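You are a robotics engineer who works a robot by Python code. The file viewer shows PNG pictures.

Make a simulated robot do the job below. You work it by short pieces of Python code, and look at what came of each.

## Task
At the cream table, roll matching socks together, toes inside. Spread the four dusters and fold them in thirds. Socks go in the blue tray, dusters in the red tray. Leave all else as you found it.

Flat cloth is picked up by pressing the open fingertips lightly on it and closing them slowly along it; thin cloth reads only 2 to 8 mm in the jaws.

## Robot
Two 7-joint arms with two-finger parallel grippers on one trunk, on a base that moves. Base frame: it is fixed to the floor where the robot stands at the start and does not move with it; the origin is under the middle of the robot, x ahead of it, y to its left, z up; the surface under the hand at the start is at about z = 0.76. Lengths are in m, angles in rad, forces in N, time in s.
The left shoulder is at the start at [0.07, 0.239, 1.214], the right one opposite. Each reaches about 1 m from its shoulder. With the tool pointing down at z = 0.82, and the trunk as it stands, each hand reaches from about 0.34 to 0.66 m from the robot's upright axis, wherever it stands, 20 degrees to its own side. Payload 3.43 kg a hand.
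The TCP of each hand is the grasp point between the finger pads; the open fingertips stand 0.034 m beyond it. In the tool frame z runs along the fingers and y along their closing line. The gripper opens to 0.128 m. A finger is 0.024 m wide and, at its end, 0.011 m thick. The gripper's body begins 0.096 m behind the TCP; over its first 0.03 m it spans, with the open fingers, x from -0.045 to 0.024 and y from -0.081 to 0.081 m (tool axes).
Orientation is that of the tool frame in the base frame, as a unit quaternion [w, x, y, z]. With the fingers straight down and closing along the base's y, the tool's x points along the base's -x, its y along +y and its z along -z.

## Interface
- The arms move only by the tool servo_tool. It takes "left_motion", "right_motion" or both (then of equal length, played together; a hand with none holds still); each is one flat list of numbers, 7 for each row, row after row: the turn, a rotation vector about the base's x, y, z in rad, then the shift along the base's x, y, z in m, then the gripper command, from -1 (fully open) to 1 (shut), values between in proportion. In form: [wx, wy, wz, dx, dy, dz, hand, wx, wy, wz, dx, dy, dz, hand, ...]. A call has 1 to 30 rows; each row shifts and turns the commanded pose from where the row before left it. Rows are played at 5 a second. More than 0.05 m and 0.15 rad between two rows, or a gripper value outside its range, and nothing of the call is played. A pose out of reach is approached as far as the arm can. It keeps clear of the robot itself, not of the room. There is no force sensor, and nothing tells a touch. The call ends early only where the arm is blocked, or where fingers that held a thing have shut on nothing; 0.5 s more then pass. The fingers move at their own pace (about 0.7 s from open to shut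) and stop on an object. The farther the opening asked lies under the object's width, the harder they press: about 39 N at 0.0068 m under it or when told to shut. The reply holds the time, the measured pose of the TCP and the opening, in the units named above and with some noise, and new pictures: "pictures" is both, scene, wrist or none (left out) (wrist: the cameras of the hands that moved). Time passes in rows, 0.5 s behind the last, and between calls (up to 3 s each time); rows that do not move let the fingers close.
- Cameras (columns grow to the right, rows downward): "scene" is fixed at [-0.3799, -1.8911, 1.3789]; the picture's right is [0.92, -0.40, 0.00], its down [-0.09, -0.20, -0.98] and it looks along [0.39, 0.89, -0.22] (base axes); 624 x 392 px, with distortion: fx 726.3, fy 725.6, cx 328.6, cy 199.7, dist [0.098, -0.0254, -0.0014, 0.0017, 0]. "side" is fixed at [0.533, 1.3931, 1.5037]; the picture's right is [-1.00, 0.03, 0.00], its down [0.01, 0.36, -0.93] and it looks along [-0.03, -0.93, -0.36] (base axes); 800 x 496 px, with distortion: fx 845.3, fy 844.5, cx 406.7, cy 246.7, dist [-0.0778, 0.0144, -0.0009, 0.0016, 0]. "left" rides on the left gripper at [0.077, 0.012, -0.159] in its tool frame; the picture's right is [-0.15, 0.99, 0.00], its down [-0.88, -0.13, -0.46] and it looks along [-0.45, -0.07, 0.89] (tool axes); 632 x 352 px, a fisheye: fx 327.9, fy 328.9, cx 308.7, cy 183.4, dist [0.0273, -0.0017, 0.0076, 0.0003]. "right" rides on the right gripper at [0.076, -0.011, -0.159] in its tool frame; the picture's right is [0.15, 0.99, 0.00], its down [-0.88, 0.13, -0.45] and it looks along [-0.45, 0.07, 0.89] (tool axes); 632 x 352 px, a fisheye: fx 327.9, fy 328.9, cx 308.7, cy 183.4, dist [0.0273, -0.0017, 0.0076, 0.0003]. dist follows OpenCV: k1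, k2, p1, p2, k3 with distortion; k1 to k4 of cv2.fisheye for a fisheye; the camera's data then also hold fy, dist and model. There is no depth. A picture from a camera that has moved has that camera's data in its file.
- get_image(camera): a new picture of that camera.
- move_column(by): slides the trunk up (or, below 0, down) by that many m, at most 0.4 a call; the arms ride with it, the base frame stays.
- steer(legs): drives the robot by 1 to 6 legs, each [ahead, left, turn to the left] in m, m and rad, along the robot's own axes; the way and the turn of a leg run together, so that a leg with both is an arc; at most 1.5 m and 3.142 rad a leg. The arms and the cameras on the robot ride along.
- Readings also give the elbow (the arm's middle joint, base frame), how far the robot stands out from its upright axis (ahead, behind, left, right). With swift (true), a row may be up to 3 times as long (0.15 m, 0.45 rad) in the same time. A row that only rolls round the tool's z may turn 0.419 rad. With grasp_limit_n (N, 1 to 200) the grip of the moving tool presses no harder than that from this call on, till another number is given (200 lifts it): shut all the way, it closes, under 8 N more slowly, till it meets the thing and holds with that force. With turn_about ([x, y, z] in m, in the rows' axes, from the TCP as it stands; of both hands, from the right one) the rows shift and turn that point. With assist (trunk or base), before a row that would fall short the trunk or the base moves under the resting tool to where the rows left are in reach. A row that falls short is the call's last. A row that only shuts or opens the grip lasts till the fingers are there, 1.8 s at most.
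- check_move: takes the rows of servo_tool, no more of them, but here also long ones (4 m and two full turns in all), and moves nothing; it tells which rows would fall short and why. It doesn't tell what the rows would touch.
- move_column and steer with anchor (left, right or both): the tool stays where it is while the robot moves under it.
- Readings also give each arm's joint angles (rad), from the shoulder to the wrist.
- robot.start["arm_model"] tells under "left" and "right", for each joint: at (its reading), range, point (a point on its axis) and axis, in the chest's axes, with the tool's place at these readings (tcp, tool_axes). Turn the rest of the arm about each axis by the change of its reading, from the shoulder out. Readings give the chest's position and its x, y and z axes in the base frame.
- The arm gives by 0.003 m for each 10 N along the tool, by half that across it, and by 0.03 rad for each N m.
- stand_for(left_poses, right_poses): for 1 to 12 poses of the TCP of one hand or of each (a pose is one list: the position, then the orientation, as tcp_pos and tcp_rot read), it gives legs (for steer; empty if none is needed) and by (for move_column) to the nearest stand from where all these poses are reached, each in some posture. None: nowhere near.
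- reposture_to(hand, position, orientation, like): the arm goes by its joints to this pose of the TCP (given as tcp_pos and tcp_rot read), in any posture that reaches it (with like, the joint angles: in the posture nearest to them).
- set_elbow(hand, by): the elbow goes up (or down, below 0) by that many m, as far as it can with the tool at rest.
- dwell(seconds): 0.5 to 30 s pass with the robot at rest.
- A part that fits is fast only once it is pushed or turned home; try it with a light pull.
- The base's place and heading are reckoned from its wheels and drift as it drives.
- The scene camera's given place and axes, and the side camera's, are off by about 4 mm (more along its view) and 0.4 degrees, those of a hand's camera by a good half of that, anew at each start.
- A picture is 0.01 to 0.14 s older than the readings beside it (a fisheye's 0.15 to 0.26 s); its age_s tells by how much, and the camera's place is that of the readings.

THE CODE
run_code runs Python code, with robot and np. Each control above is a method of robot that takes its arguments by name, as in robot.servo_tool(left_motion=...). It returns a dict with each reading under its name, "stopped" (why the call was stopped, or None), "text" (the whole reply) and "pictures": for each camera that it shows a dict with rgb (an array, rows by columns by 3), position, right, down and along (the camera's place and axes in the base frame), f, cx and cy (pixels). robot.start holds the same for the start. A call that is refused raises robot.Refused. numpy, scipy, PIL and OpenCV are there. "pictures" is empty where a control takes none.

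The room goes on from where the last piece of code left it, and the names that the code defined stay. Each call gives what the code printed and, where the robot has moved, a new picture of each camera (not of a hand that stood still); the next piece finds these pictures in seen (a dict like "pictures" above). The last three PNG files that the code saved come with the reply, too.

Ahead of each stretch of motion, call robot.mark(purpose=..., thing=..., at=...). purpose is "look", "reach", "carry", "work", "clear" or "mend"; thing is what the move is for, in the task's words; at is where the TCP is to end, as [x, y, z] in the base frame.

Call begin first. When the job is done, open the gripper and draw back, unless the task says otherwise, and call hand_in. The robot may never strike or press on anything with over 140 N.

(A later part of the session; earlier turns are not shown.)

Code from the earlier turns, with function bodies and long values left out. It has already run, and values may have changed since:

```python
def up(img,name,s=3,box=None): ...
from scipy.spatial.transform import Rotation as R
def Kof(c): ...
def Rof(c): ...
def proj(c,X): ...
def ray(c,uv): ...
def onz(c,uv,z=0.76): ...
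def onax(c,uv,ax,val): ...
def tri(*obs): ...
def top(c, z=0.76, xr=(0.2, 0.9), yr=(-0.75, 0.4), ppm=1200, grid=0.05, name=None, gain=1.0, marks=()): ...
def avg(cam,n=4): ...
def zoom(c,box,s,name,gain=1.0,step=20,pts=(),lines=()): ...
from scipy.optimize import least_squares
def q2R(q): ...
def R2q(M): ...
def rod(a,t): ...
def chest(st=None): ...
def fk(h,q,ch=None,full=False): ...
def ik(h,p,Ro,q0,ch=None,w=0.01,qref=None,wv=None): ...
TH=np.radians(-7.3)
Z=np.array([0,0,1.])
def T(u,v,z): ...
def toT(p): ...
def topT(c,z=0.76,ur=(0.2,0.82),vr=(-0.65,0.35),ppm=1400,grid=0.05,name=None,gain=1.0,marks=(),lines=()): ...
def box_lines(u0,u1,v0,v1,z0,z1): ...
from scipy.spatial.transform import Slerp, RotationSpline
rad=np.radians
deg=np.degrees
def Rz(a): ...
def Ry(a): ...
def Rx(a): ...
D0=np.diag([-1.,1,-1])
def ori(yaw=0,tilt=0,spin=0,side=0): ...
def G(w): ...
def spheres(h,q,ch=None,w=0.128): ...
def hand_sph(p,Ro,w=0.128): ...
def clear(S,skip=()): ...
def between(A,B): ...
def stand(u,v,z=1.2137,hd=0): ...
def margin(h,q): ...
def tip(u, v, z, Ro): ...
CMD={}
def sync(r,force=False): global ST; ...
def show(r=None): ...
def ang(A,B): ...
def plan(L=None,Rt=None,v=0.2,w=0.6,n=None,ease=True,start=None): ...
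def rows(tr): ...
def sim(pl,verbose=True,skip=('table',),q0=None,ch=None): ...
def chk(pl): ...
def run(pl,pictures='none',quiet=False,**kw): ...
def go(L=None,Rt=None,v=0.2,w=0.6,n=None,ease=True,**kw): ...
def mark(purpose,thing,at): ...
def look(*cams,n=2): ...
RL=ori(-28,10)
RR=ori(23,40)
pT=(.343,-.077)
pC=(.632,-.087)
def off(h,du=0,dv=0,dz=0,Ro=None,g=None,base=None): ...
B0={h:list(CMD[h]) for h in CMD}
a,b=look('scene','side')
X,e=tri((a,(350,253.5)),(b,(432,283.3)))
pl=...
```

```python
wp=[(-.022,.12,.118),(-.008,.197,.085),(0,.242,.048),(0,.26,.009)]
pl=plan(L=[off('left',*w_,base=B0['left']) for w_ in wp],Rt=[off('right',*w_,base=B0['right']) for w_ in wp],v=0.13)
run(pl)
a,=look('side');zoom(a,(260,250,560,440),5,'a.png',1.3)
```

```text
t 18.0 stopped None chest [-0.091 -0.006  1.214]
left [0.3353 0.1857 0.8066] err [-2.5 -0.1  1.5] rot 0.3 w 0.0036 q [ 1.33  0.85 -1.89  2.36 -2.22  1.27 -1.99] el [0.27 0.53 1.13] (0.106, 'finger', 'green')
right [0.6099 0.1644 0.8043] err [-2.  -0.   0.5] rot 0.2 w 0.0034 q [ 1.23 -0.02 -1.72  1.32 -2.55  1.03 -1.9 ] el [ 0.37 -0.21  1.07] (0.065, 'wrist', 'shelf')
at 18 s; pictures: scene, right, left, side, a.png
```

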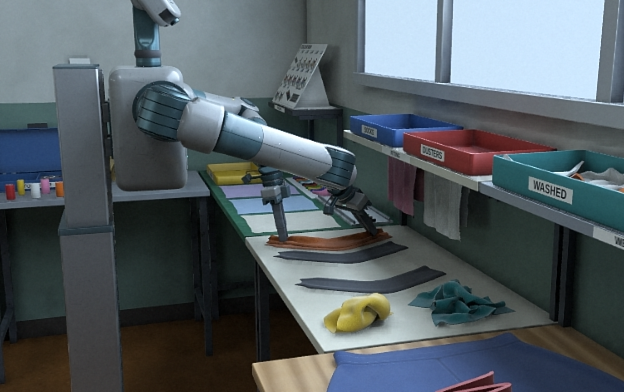

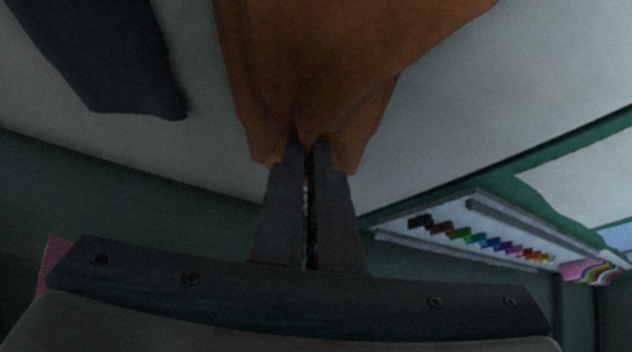

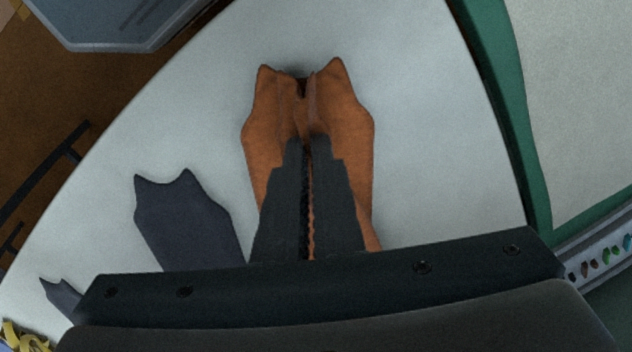

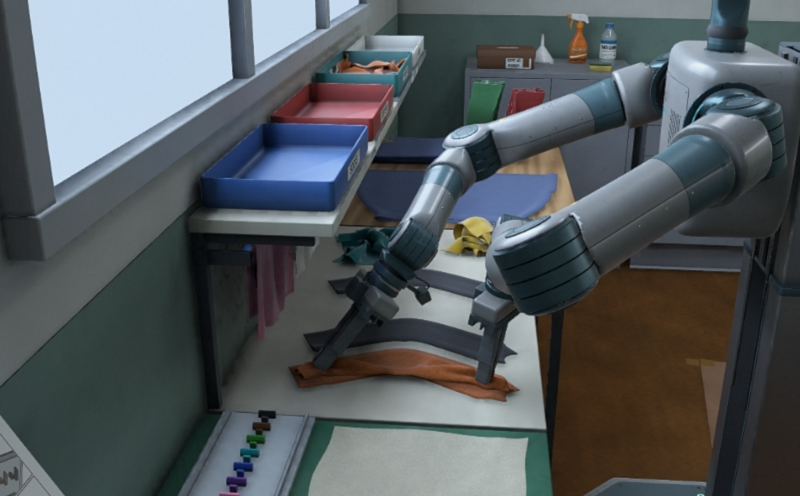

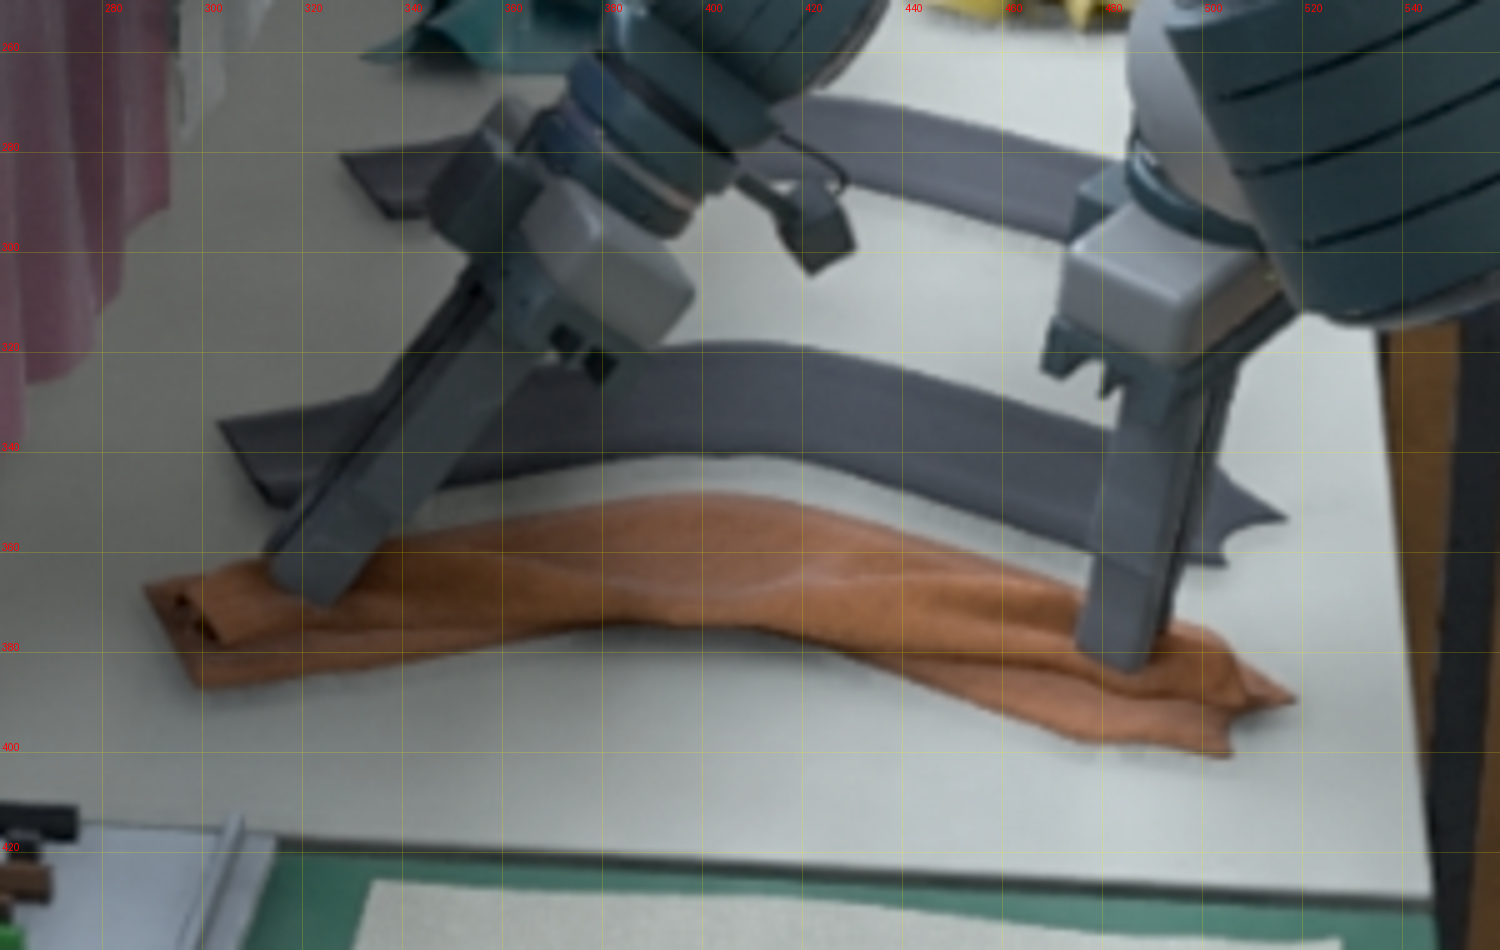

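```python
mark('clear','orange socks',CMD['left'][0]+T(0,0,.04))
pl=plan(L=[off('left',0,0,-.004,g=G(.008)),off('left',0,0,-.004,g=G(.03)),off('left',0,0,-.004,g=G(.05)),off('left',0,0,-.004,g=G(.052)),off('left',0,0,.015,g=G(.055)),off('left',0,0,.045,g=G(.055))],
        Rt=[off('right',0,0,-.003,g=G(.008)),off('right',0,0,-.003,g=G(.03)),off('right',0,0,-.003,g=G(.05)),off('right',0,0,-.003,g=G(.052)),off('right',-.005,0,.015,g=G(.055)),off('right',-.025,-.01,.045,g=G(.055))],n=11,ease=False)
run(pl)
a,=look('side');zoom(a,(260,250,560,440),5,'a.png',1.3)
```

```text
t 25.7 stopped None chest [-0.091 -0.006  1.213]
left [0.3357 0.1853 0.8519] err [-2.1 -0.5  1.8] rot 0.1 w 0.0556 q [ 1.41  0.86 -1.84  2.41 -2.1   1.32 -1.99] el [0.28 0.53 1.16] (0.108, 'finger', 'green')
right [0.5852 0.1545 0.8495] err [-1.7  0.1  0.7] rot 0.2 w 0.0533 q [ 1.3   0.04 -1.7   1.5  -2.52  1.15 -1.85] el [ 0.38 -0.23  1.09] (0.066, 'wrist', 'shelf')
at 26 s; pictures: scene, right, left, side, a.png
```

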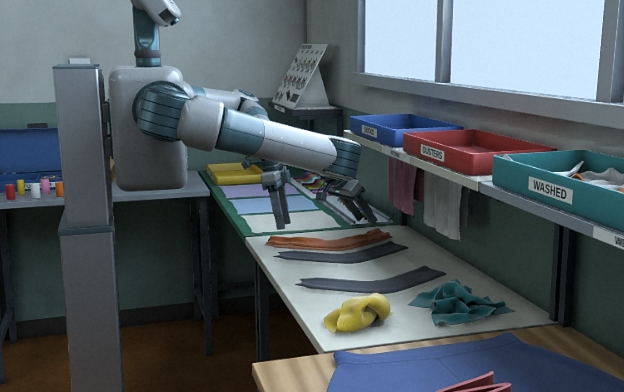

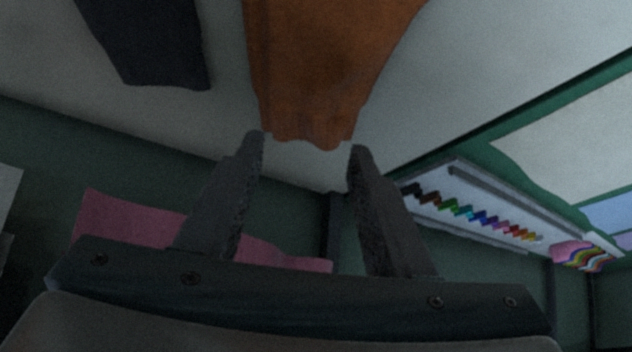

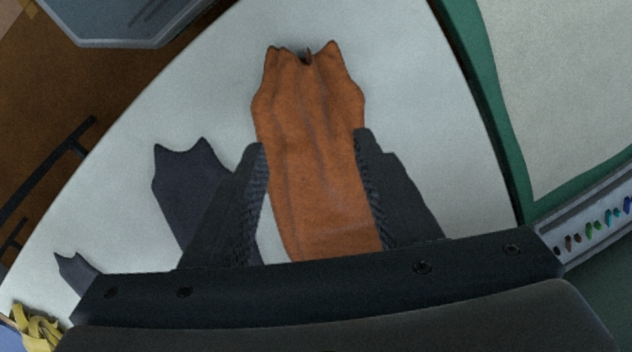

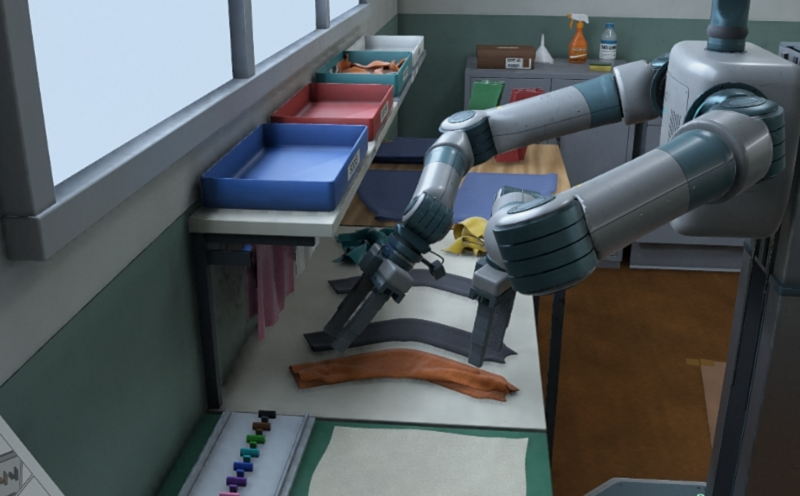

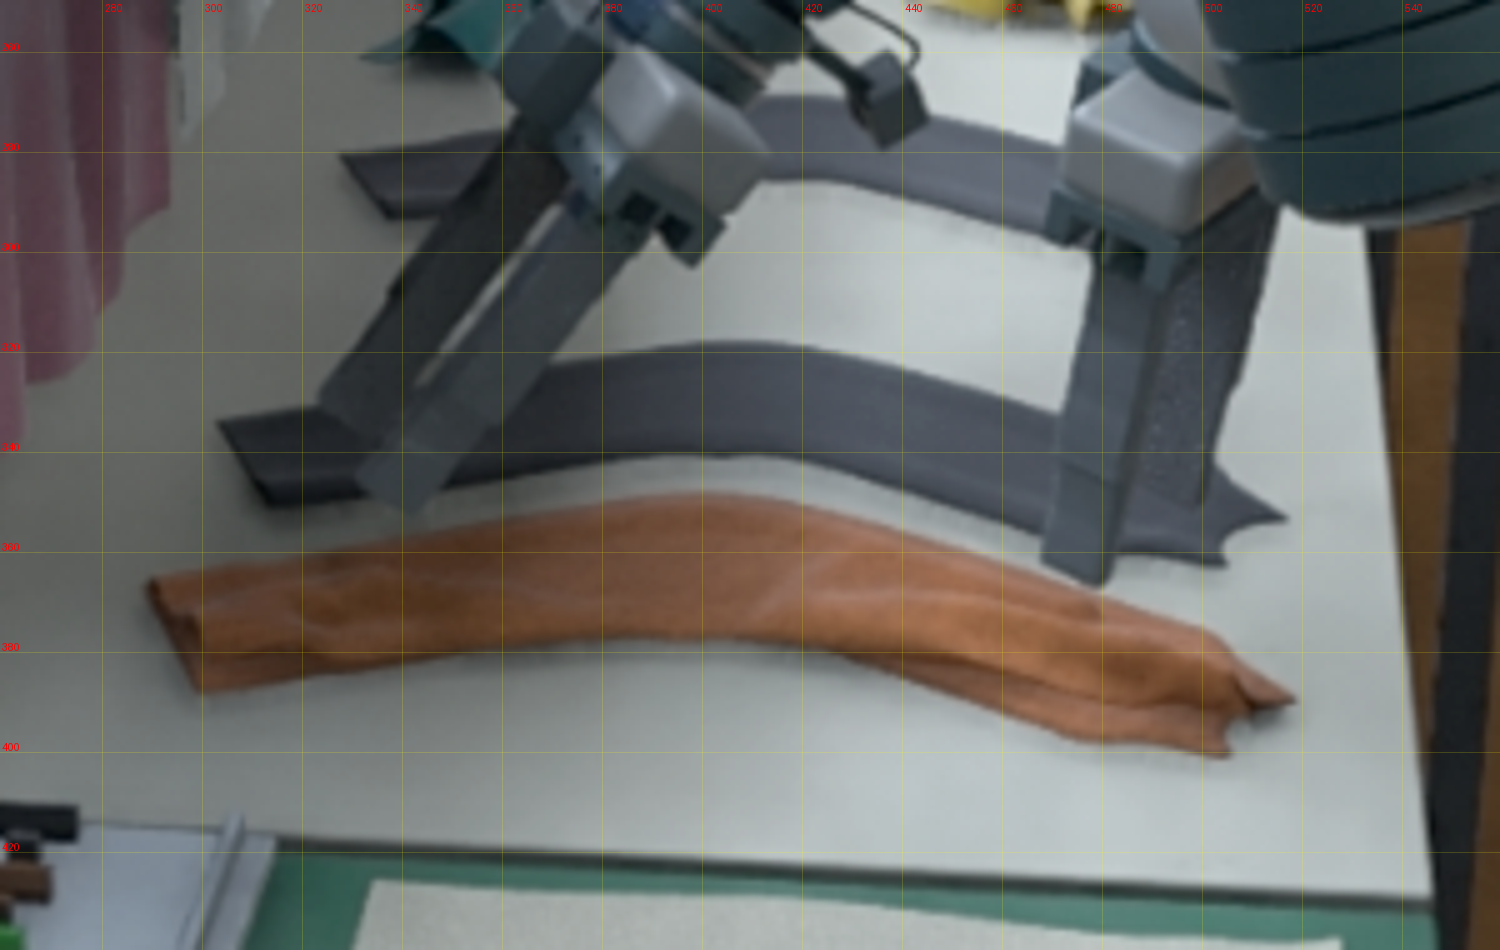

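```python
pT=(.345,-.2075);pC=(.634,-.2165)
g0=G(.036)
pl=plan(L=[(tip(.345,-.03,.825,RL),RL,g0),(tip(.345,-.19,.80,RL),RL,g0),(tip(*pT,.775,RL),RL,g0),(tip(*pT,.761,RL),RL,g0)],Rt=[(tip(.61,-.05,.825,RR),RR,g0),(tip(.63,-.2,.80,RR),RR,g0),(tip(*pC,.775,RR),RR,g0),(tip(*pC,.761,RR),RR,g0)],v=0.16)
sim(pl);chk(pl)
mark('reach','dark sock',tip(*pT,.761,RL))
run(pl)
go(L=[(tip(*pT,.7605,RL),RL,1.0)],Rt=[(tip(*pC,.761,RR),RR,1.0)],n=7,ease=False)
```

```text
rows 15 worst {'left': (0.095, 'elbow', 'shelf', 10), 'right': (0.046, 'wrist', 'shelf', 12)} between (0.055, 'body', 'wrist', 1) {'left': array([ 1.27, -0.13, -1.79,  1.68, -2.06,  1.41, -1.73]), 'right': array([ 1.27,  0.78, -1.79,  1.7 , -2.47,  0.67, -2.15])}
every row is in reach
t 29.3 stopped None chest [-0.092 -0.009  1.213]
left [ 0.3373 -0.2067  0.7986] err [-2.5 -2.   2. ] rot 0.2 w 0.0348 q [ 1.28 -0.13 -1.79  1.7  -2.06  1.41 -1.7 ] el [0.38 0.14 1.09] (0.112, 'elbow', 'shelf')
right [ 0.6122 -0.2268  0.7972] err [-1.7 -1.7  2.4] rot 0.2 w 0.0343 q [ 1.26  0.79 -1.76  1.73 -2.48  0.7  -2.17] el [ 0.28 -0.53  1.11] (0.067, 'wrist', 'shelf')
t 32.7 stopped None chest [-0.092 -0.009  1.214]
left [ 0.3369 -0.2068  0.7985] err [-2.9 -2.   2.4] rot 0.3 w 0.0034 q [ 1.28 -0.14 -1.79  1.7  -2.06  1.41 -1.7 ] el [0.38 0.14 1.09] (0.112, 'elbow', 'shelf')
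right [ 0.6118 -0.2265  0.7972] err [-2.  -1.5  2.4] rot 0.4 w 0.0029 q [ 1.26  0.79 -1.77  1.73 -2.5   0.7  -2.14] el [ 0.28 -0.53  1.11] (0.069, 'wrist', 'shelf')
at 33 s; pictures: scene, right, left, side
```

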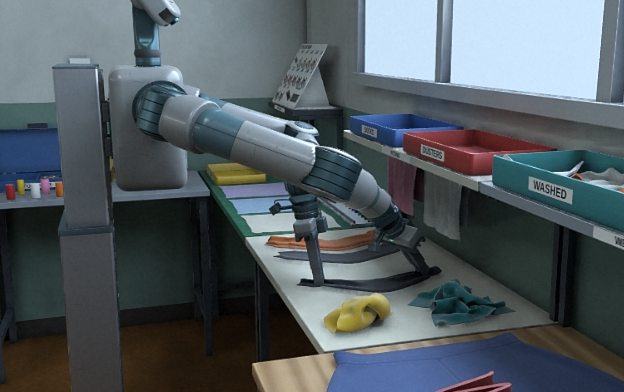

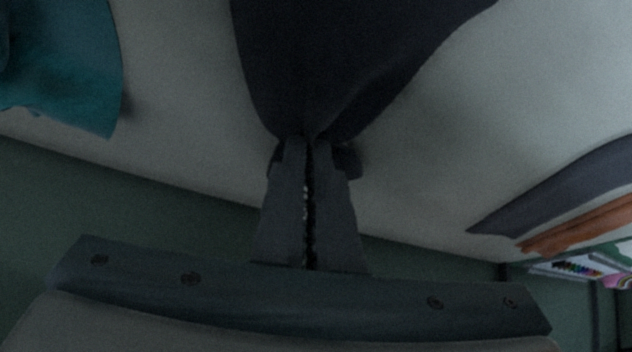

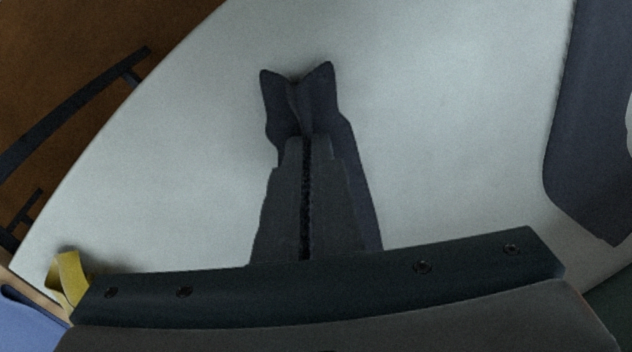

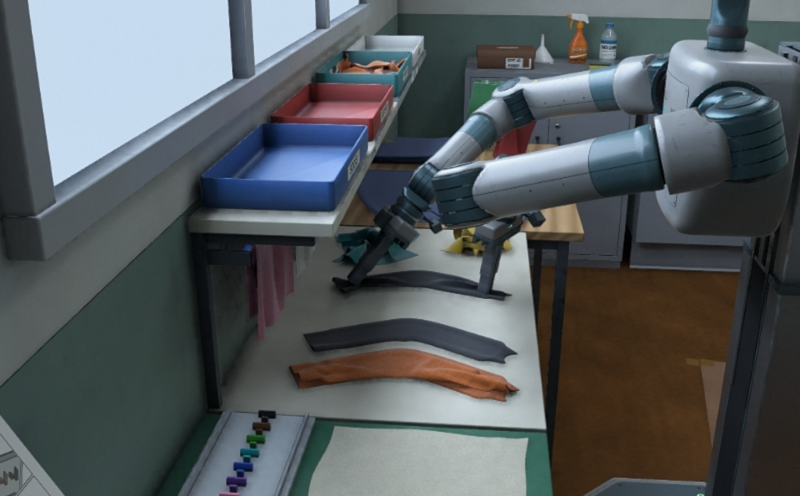

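```python
B0={h:list(CMD[h]) for h in CMD}
wp=[(-.008,0.0,.06),(-.02,.04,.105),(-.022,.12,.11),(-.008,.197,.085),(0,.243,.048),(0,.261,.008)]
pl=plan(L=[off('left',*w_,base=B0['left']) for w_ in wp],Rt=[off('right',*w_,base=B0['right']) for w_ in wp],v=0.13)
sim(pl)
mark('carry','dark sock',B0['left'][0]+T(0,.26,.01))
run(pl)
a,=look('side');zoom(a,(260,250,560,440),5,'a.png',1.5)
```

```text
rows 16 worst {'left': (0.094, 'elbow', 'bF', 7), 'right': (0.024, 'body', 'shelf', 8)} between (0.07, 'flange', 'wrist', 1) {'left': array([ 1.3 ,  0.5 , -1.83,  2.23, -2.18,  1.38, -1.8 ]), 'right': array([ 1.26,  0.26, -1.75,  1.54, -2.56,  0.98, -1.91])}
t 36.6 stopped None chest [-0.091 -0.007  1.213]
left [0.3373 0.0552 0.8053] err [-2.5 -1.1  1.2] rot 0.3 w 0.0034 q [ 1.3   0.49 -1.83  2.25 -2.19  1.4  -1.77] el [0.35 0.4  1.1 ] (0.153, 'elbow', 'shelf')
right [0.6118 0.0358 0.8032] err [-2.1 -0.1  0.4] rot 0.4 w 0.0029 q [ 1.26  0.27 -1.74  1.58 -2.57  1.   -1.89] el [ 0.37 -0.33  1.08] (0.064, 'wrist', 'shelf')
at 37 s; pictures: scene, right, left, side, a.png
```

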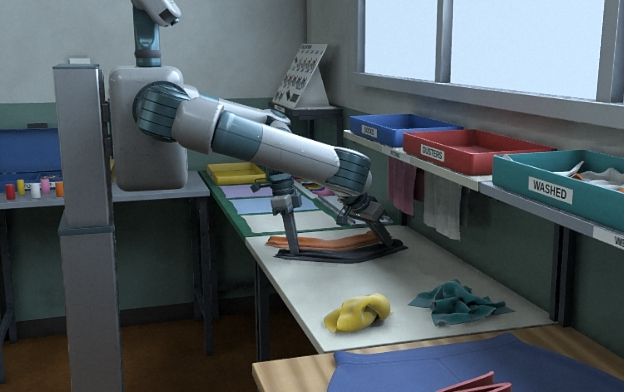

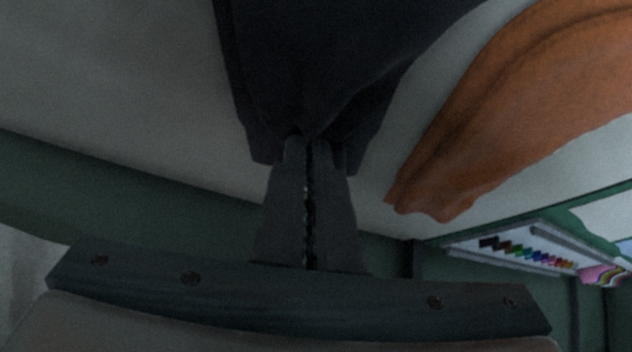

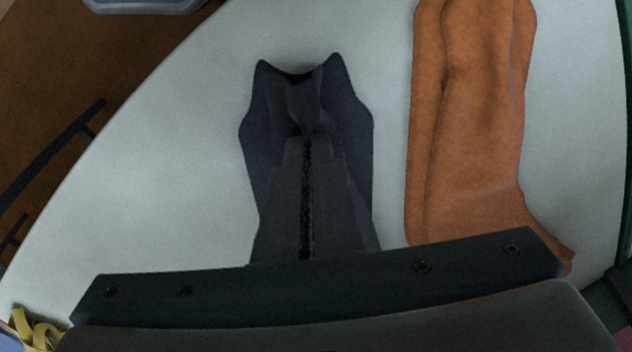

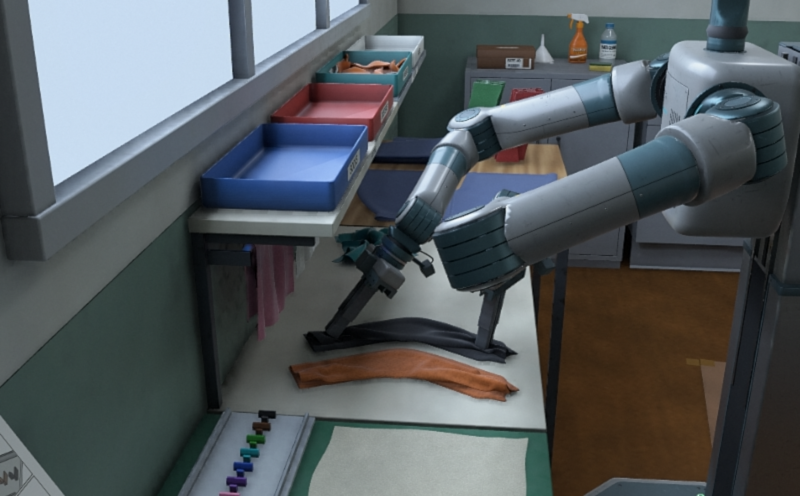

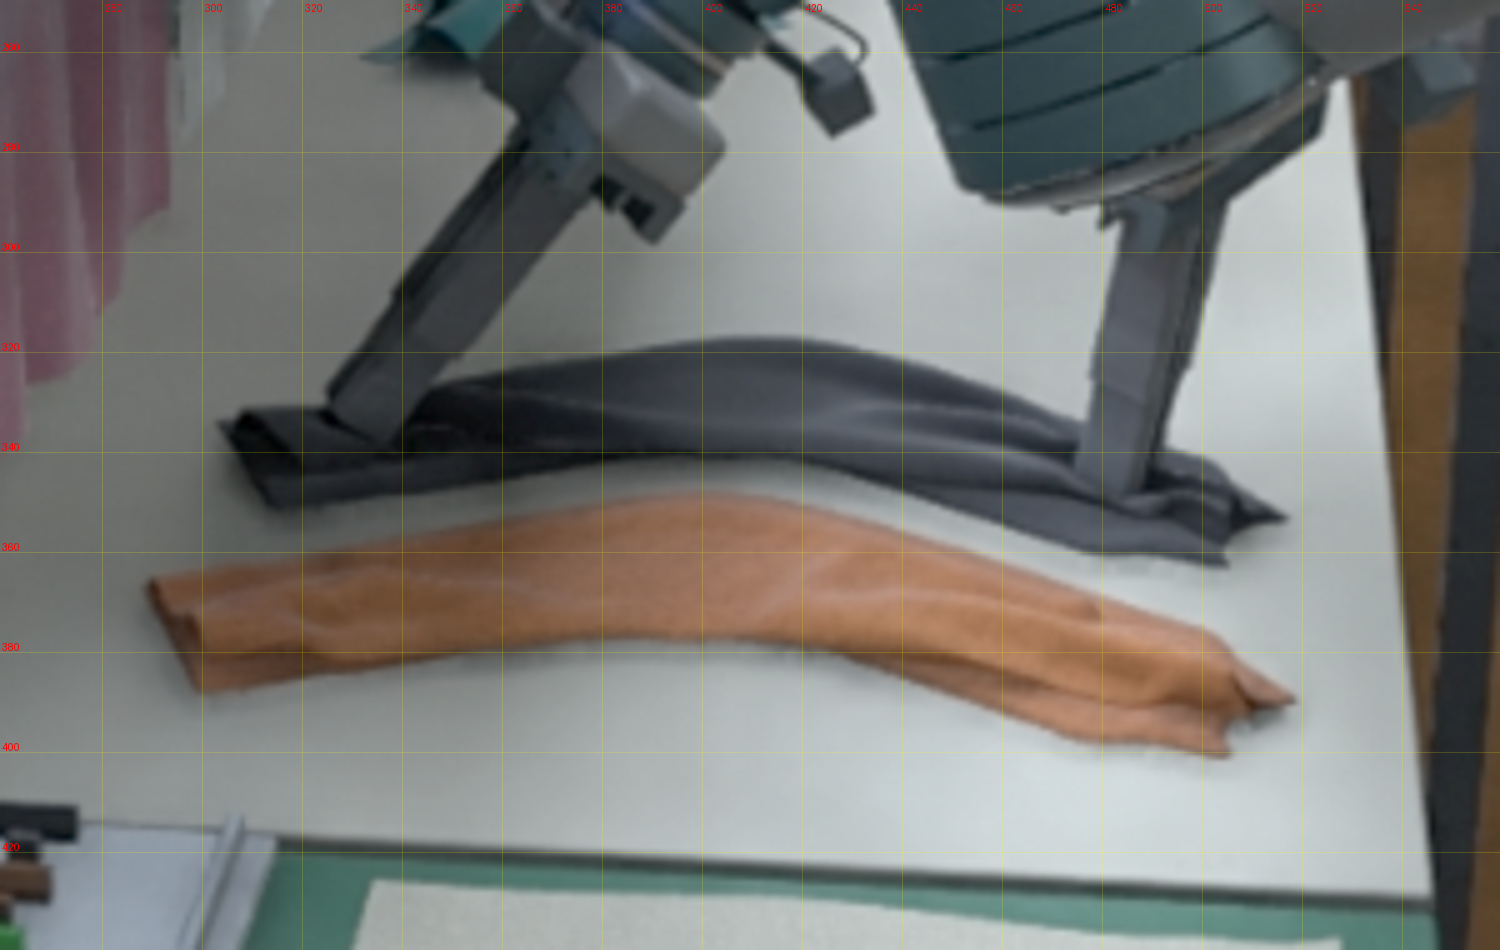

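```python
def axis(yaw,pitch): return Rz(TH+rad(yaw))@np.array([np.cos(rad(pitch)),0,np.sin(rad(pitch))])
def straight(h,p,yaw,pitch,q0,wd=(0.3,1)):
    def f(x):
        a,b=fk(h,np.r_[x,0,0,0]);z=toT(b[:,2])
        return np.r_[(a-p)*10,wd[0]*(np.arctan2(z[1],z[0])-rad(yaw)),wd[1]*(np.arcsin(z[2])-rad(pitch))]
    r=least_squares(f,q0[:4]);a,b=fk(h,np.r_[r.x,0,0,0]);z=toT(b[:,2])
    return r.x,toT(a),deg(np.arctan2(z[1],z[0])),deg(np.arcsin(z[2]))
for p in [(0.40,-0.06,1.15),(0.40,-0.12,1.15),(0.36,-0.06,1.15),(0.42,0.0,1.15)]:
  for pitch in (-15,0,15):
    x,a,yw,pt_=straight('right',T(*p),70,pitch,np.array([1.3,1.,-1.6,2.1]),wd=(0.02,1))
    # roll angle of tool y against horizontal, as function of J5+J7
    _,b,pts_,_=fk('right',np.r_[x,0,0,0],full=True)
    hy=np.cross(Z,b[:,2]);hy/=np.linalg.norm(hy)
    a0=np.arctan2(np.cross(b[:,1],hy)@b[:,2],b[:,1]@hy)
    print(p,pitch,x.round(2),a.round(3),round(yw,1),round(pt_,1),'J5+J7 for level jaws',[round(a0+k*np.pi,2) for k in range(-2,3)],toT(pts_[3]).round(2))
```

```text
(0.4, -0.06, 1.15) -15 [ 1.94  0.97 -2.05  2.34] [ 0.4  -0.06  1.15] 74.8 -15.0 J5+J7 for level jaws [np.float64(-4.67), np.float64(-1.53), np.float64(1.61), np.float64(4.75), np.float64(7.89)] [ 0.22 -0.59  1.3 ]
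(0.4, -0.06, 1.15) 0 [ 1.32  1.03 -1.48  2.34] [ 0.4  -0.06  1.15] 73.7 0.0 J5+J7 for level jaws [np.float64(-4.89), np.float64(-1.75), np.float64(1.39), np.float64(4.54), np.float64(7.68)] [ 0.21 -0.6   1.16]
(0.4, -0.06, 1.15) 15 [ 0.73  0.91 -0.94  2.34] [ 0.4  -0.06  1.15] 69.1 15.0 J5+J7 for level jaws [np.float64(-5.13), np.float64(-1.98), np.float64(1.16), np.float64(4.3), np.float64(7.44)] [ 0.17 -0.57  1.01]
(0.4, -0.12, 1.15) -15 [ 2.06  1.12 -2.18  2.38] [ 0.4  -0.12  1.15] 68.2 -15.0 J5+J7 for level jaws [np.float64(-4.68), np.float64(-1.54), np.float64(1.6), np.float64(4.74), np.float64(7.88)] [ 0.16 -0.62  1.3 ]
(0.4, -0.12, 1.15) 0 [ 1.22  1.19 -1.38  2.38] [ 0.4  -0.12  1.15] 67.0 -0.0 J5+J7 for level jaws [np.float64(-4.9), np.float64(-1.75), np.float64(1.39), np.float64(4.53), np.float64(7.67)] [ 0.15 -0.63  1.16]
(0.4, -0.12, 1.15) 15 [ 0.54  1.01 -0.73  2.38] [ 0.4  -0.12  1.15] 62.4 15.0 J5+J7 for level jaws [np.float64(-5.13), np.float64(-1.99), np.float64(1.15), np.float64(4.3), np.float64(7.44)] [ 0.12 -0.6   1.01]
(0.36, -0.06, 1.15) -15 [ 1.96  1.   -2.07  2.42] [ 0.36 -0.06  1.15] 77.8 -15.0 J5+J7 for level jaws [np.float64(-4.69), np.float64(-1.55), np.float64(1.59), np.float64(4.73), np.float64(7.87)] [ 0.21 -0.59  1.3 ]
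(0.36, -0.06, 1.15) 0 [ 1.31  1.07 -1.48  2.42] [ 0.36 -0.06  1.15] 76.5 0.0 J5+J7 for level jaws [np.float64(-4.9), np.float64(-1.76), np.float64(1.38), np.float64(4.52), np.float64(7.67)] [ 0.2  -0.61  1.16]
(0.36, -0.06, 1.15) 15 [ 0.69  0.94 -0.93  2.42] [ 0.36 -0.06  1.15] 71.8 15.0 J5+J7 for level jaws [np.float64(-5.13), np.float64(-1.99), np.float64(1.15), np.float64(4.29), np.float64(7.43)] [ 0.16 -0.58  1.01]
(0.42, 0.0, 1.15) -15 [ 1.87  0.8  -1.96  2.23] [ 0.42 -0.    1.15] 78.6 -15.0 J5+J7 for level jaws [np.float64(-4.65), np.float64(-1.51), np.float64(1.63), np.float64(4.77), np.float64(7.92)] [ 0.28 -0.54  1.3 ]
(0.42, 0.0, 1.15) 0 [ 1.37  0.86 -1.52  2.23] [ 0.42 -0.    1.15] 77.8 0.0 J5+J7 for level jaws [np.float64(-4.88), np.float64(-1.73), np.float64(1.41), np.float64(4.55), np.float64(7.69)] [ 0.27 -0.55  1.16]
(0.42, 0.0, 1.15) 15 [ 0.87  0.76 -1.08  2.23] [ 0.42 -0.    1.15] 73.4 15.0 J5+J7 for level jaws [np.float64(-5.12), np.float64(-1.98), np.float64(1.16), np.float64(4.3), np.float64(7.44)] [ 0.23 -0.52  1.01]
at 37 s; pictures: none, as the robot has not moved
```

```python
def lev(yaw,pitch,roll):
    # level tool along yaw; roll=0: jaws close level, camera on top; roll is about the tool's z
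    return Rz(TH+rad(yaw))@Ry(-rad(90+pitch))@D0@Rz(np.pi+rad(roll))
x,a,yw,pt_=straight('right',T(.40,-.06,1.15),70,0,np.array([1.3,1.,-1.6,2.1]),wd=(0.02,1))
pW,RW=fk('right',np.r_[x,-2.4,0,-2.49]);print(toT(RW.T).round(2))
fF=T(np.cos(rad(-28)),np.sin(rad(-28)),0)
RA=ori(62,0)
nt=T(.300,.085,0)
hov=nt+0.017*fF+T(0,0,.794+.035)
mark('clear','dark socks',CMD['left'][0]+T(0,0,.04))
pl=plan(L=[off('left',0,0,-.003,g=G(.008)),off('left',0,0,-.003,g=G(.026)),off('left',0,0,-.003,g=G(.044)),off('left',0,0,-.003,g=G(.046)),off('left',0,0,.012,g=G(.048)),off('left',0,0,.035,g=G(.048))],
        Rt=[off('right',0,0,-.003,g=G(.008)),off('right',0,0,-.003,g=G(.026)),off('right',0,0,-.003,g=G(.044)),off('right',0,0,-.003,g=G(.046)),off('right',-.005,0,.012,g=G(.048)),off('right',-.02,-.01,.035,g=G(.048))],n=10,ease=False)
st={h:[t[0][-1],t[1][-1],t[2][-1]] for h,t in pl.items()}
pre=pW-RW[:,2]*0.115
Rm=Slerp([0,1],R.from_matrix([RR,RW]))
pl2=plan(L=[(T(.325,.07,.845),ori(0,6),G(.045)),(T(.318,.076,.84),ori(35,2),G(.043)),(hov,RA,G(.042))],Rt=[(T(.52,-.08,.90),Rm(.25).as_matrix(),G(.05)),(T(.42,-.16,1.04),Rm(.65).as_matrix(),G(.05)),(pre,RW,G(.05))],start=st)
def cat(*pls):
    out={}
    for h in pls[0]:
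        out[h]=tuple(np.concatenate([pls[0][h][k]]+[p[h][k][1:] for p in pls[1:]]) for k in range(3))
    return out
pl=cat(pl,pl2);q=sim(pl);chk(pl)
```

```text
[[ 0.   -0.   -1.  ]
 [-0.96  0.28 -0.  ]
 [ 0.28  0.96 -0.  ]]
rows 25 worst {'left': (0.132, 'body', 'table', 1), 'right': (0.056, 'wrist', 'shelf', 9)} between (0.059, 'body', 'wrist', 11) {'left': array([ 1.15,  0.52, -1.56,  2.24, -1.98,  1.64, -0.35]), 'right': array([ 1.59,  1.35, -1.81,  2.34, -2.8 , -0.33, -2.09])}
every row is in reach
at 37 s; pictures: scene, side
```

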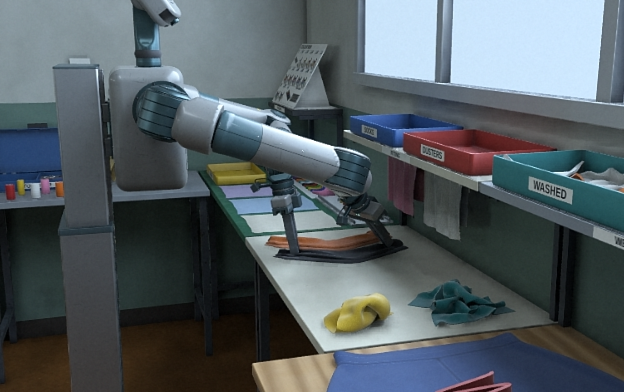

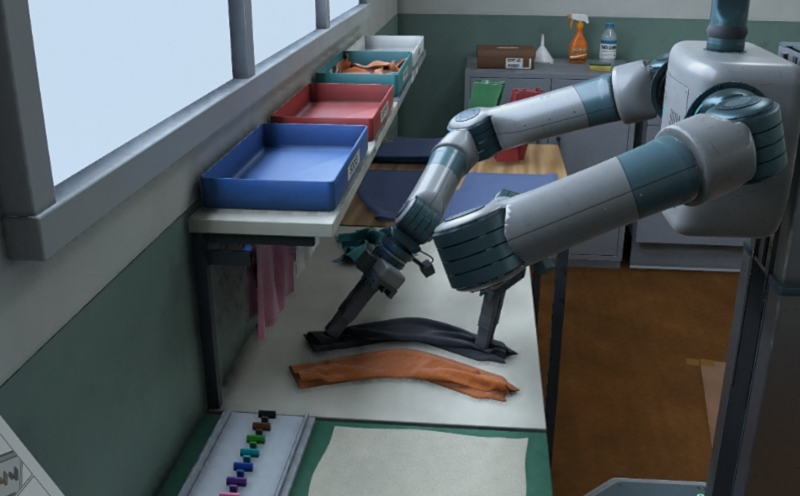

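```python
def longrows(h,poses,g=0.):
    p,Ro=CMD[h][0],CMD[h][1];out=[]
    for a,b in poses:
        out+=list(R.from_matrix(b@Ro.T).as_rotvec())+list(a-p)+[g];p,Ro=a,b
    return [float(x) for x in out]
for pw in (pW,):
    poses=[(T(.52,-.08,.90),Rm(.25).as_matrix()),(T(.42,-.16,1.04),Rm(.65).as_matrix()),(pre,RW),(pw,RW)]+[(pw,RW@Rz(a)) for a in np.arange(1,22)*0.5]
    r=robot.check_move(right_motion=longrows('right',poses));print(r['text'])
```

```text
right hand would fall short: row 18, 19, 20, 21, 22, 23, 24 (row 18: the arm would meet the robot's body; short by 0.0 m and 0.454 rad; another posture of the arm reaches the last pose; with assist the robot looks for a place from which the rows are in reach)
at 37 s; pictures: scene, side
```

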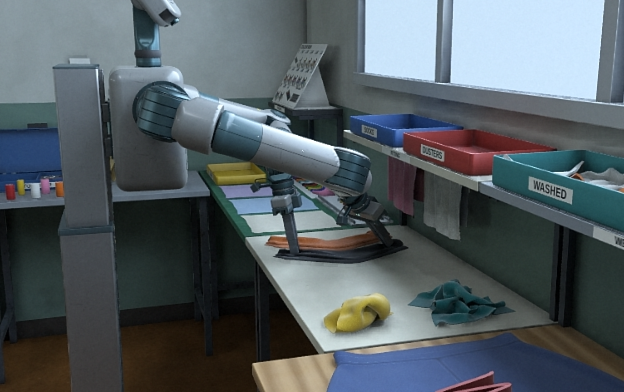

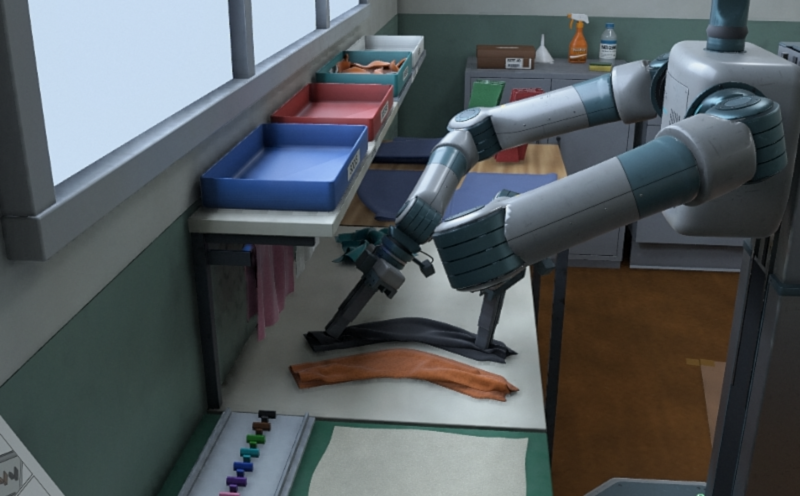

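```python
def test_cone(eps,x,j5=(-2.4,2.7),j7=(-2.49,2.85),n=24):
    js=[np.r_[x,j5[0]+(j5[1]-j5[0])*t,eps,j7[0]+(j7[1]-j7[0])*t] for t in np.linspace(0,1,n+1)]
    ps=[fk('right',j) for j in js]
    p0,R0=ps[0];Rm=Slerp([0,1],R.from_matrix([RR,R0]))
    poses=[(T(.52,-.08,.90),Rm(.25).as_matrix()),(T(.42,-.16,1.04),Rm(.65).as_matrix()),(p0-R0[:,2]*.1,R0)]+ps
    lp=[(T(.35,.25,1.1),RA)]*len(poses)
    r=robot.check_move(right_motion=longrows('right',poses),left_motion=longrows('left',lp));print(eps,len(poses),r['text'])
for eps in (0,0.04,-0.04,0.1,-0.1,0.2,-0.2,0.35,-0.35): test_cone(eps,x)
```

```text
0 28 right hand would fall short: row 20, 21, 22, 23, 24, 25, 26 (row 20: the arm would meet the robot's body; short by 0.0 m and 0.419 rad; another posture of the arm reaches the last pose; with assist the robot looks for a place from which the rows are in reach)
0.04 28 right hand would fall short: row 27, 28 (row 27: the arm would meet the robot's body; short by 0.001 m and 0.314 rad; another posture of the arm reaches the last pose; with assist the robot looks for a place from which the rows are in reach)
-0.04 28 every row is in reach
0.1 28 every row is in reach
-0.1 28 every row is in reach
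0.2 28 every row is in reach
-0.2 28 every row is in reach
0.35 28 every row is in reach
-0.35 28 every row is in reach
at 37 s; pictures: scene, side
```

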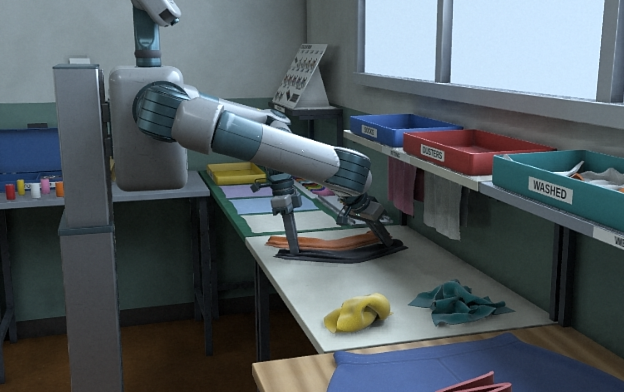

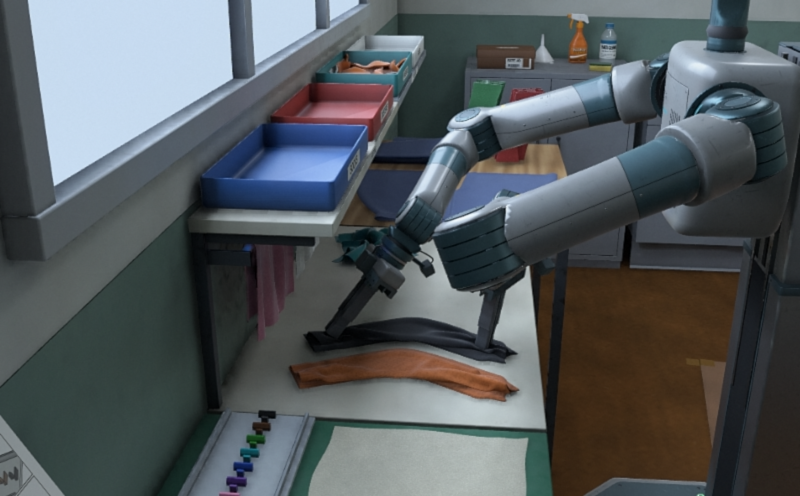

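```python
for eps in (-.12,.12):
    o=[]
    for t in np.linspace(0,1,9):
        a,b=fk('right',np.r_[x,-2.4+5.1*t,eps,-2.49+5.34*t]);z=toT(b[:,2]);o.append((round(deg(10.44*t)),round(deg(np.arcsin(z[2])),1),round(deg(np.arctan2(z[1],z[0])),1)))
    print(eps,o)
pW,RW=fk('right',np.r_[x,-2.4,-.12,-2.49]);print(toT(pW),toT(RW.T).round(2))
pl=plan(L=[off('left',0,0,-.003,g=G(.008)),off('left',0,0,-.003,g=G(.026)),off('left',0,0,-.003,g=G(.044)),off('left',0,0,-.003,g=G(.046)),off('left',0,0,.012,g=G(.048)),off('left',0,0,.035,g=G(.048))],
        Rt=[off('right',0,0,-.003,g=G(.008)),off('right',0,0,-.003,g=G(.026)),off('right',0,0,-.003,g=G(.044)),off('right',0,0,-.003,g=G(.046)),off('right',-.005,0,.012,g=G(.048)),off('right',-.02,-.01,.035,g=G(.048))],n=10,ease=False)
st={h:[t[0][-1],t[1][-1],t[2][-1]] for h,t in pl.items()}
pre=pW-RW[:,2]*0.115
Rm=Slerp([0,1],R.from_matrix([RR,RW]))
pl2=plan(L=[(T(.325,.07,.845),ori(0,6),G(.045)),(T(.318,.076,.84),ori(35,2),G(.043)),(hov,RA,G(.042))],Rt=[(T(.52,-.08,.90),Rm(.25).as_matrix(),G(.05)),(T(.42,-.16,1.04),Rm(.65).as_matrix(),G(.05)),(pre,RW,G(.05))],start=st)
pl=cat(pl,pl2);q=sim(pl);chk(pl)
mark('reach','toes of the dark socks',hov)
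run(pl)
a,=look('left',n=3);topT(a,0.768,ur=(.22,.45),vr=(-.06,.2),ppm=4000,grid=.02,name='a.png',gain=1.8,marks=[toT(nt)])
a,=look('side',n=3);zoom(a,(400,280,560,420),8,'b.png',1.5)
```

```text
-0.12 [(0, np.float64(5.4), np.float64(77.9)), (75, np.float64(6.9), np.float64(73.8)), (150, np.float64(5.6), np.float64(69.7)), (224, np.float64(2.1), np.float64(67.2)), (299, np.float64(-2.2), np.float64(67.2)), (374, np.float64(-5.6), np.float64(69.8)), (449, np.float64(-6.9), np.float64(73.9)), (523, np.float64(-5.4), np.float64(78.0)), (598, np.float64(-1.8), np.float64(80.3))]
0.12 [(0, np.float64(-5.5), np.float64(69.5)), (75, np.float64(-6.9), np.float64(73.6)), (150, np.float64(-5.6), np.float64(77.7)), (224, np.float64(-2.1), np.float64(80.3)), (299, np.float64(2.2), np.float64(80.2)), (374, np.float64(5.6), np.float64(77.6)), (449, np.float64(6.9), np.float64(73.5)), (523, np.float64(5.4), np.float64(69.4)), (598, np.float64(1.8), np.float64(67.1))]
[ 0.38306266 -0.05681979  1.17247513] [[ 0.02  0.09 -1.  ]
 [-0.98  0.21 -0.  ]
 [ 0.21  0.97  0.09]]
rows 25 worst {'left': (0.132, 'body', 'table', 1), 'right': (0.056, 'wrist', 'shelf', 9)} between (0.059, 'body', 'wrist', 11) {'left': array([ 1.15,  0.52, -1.56,  2.24, -1.98,  1.64, -0.35]), 'right': array([ 1.37,  1.34, -1.59,  2.31, -2.8 , -0.44, -2.1 ])}
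every row is in reach
t 43.1 stopped None chest [-0.092 -0.008  1.214]
left [0.312  0.0764 0.8304] err [-3.  -0.7  1.4] rot 0.4 w 0.0413 q [ 1.14  0.52 -1.54  2.26 -1.99  1.66 -0.34] el [0.33 0.41 1.05] (0.169, 'fore', 'shelf')
right [ 0.357  -0.1704  1.1619] err [-2.  -1.7  0.3] rot 0.3 w 0.0507 q [ 1.71  1.33 -1.98  2.33 -2.6  -0.48 -2.31] el [ 0.1  -0.66  1.22] (0.163, 'body', 'rF')
at 43 s; pictures: scene, right, left, side, a.png, b.png
```

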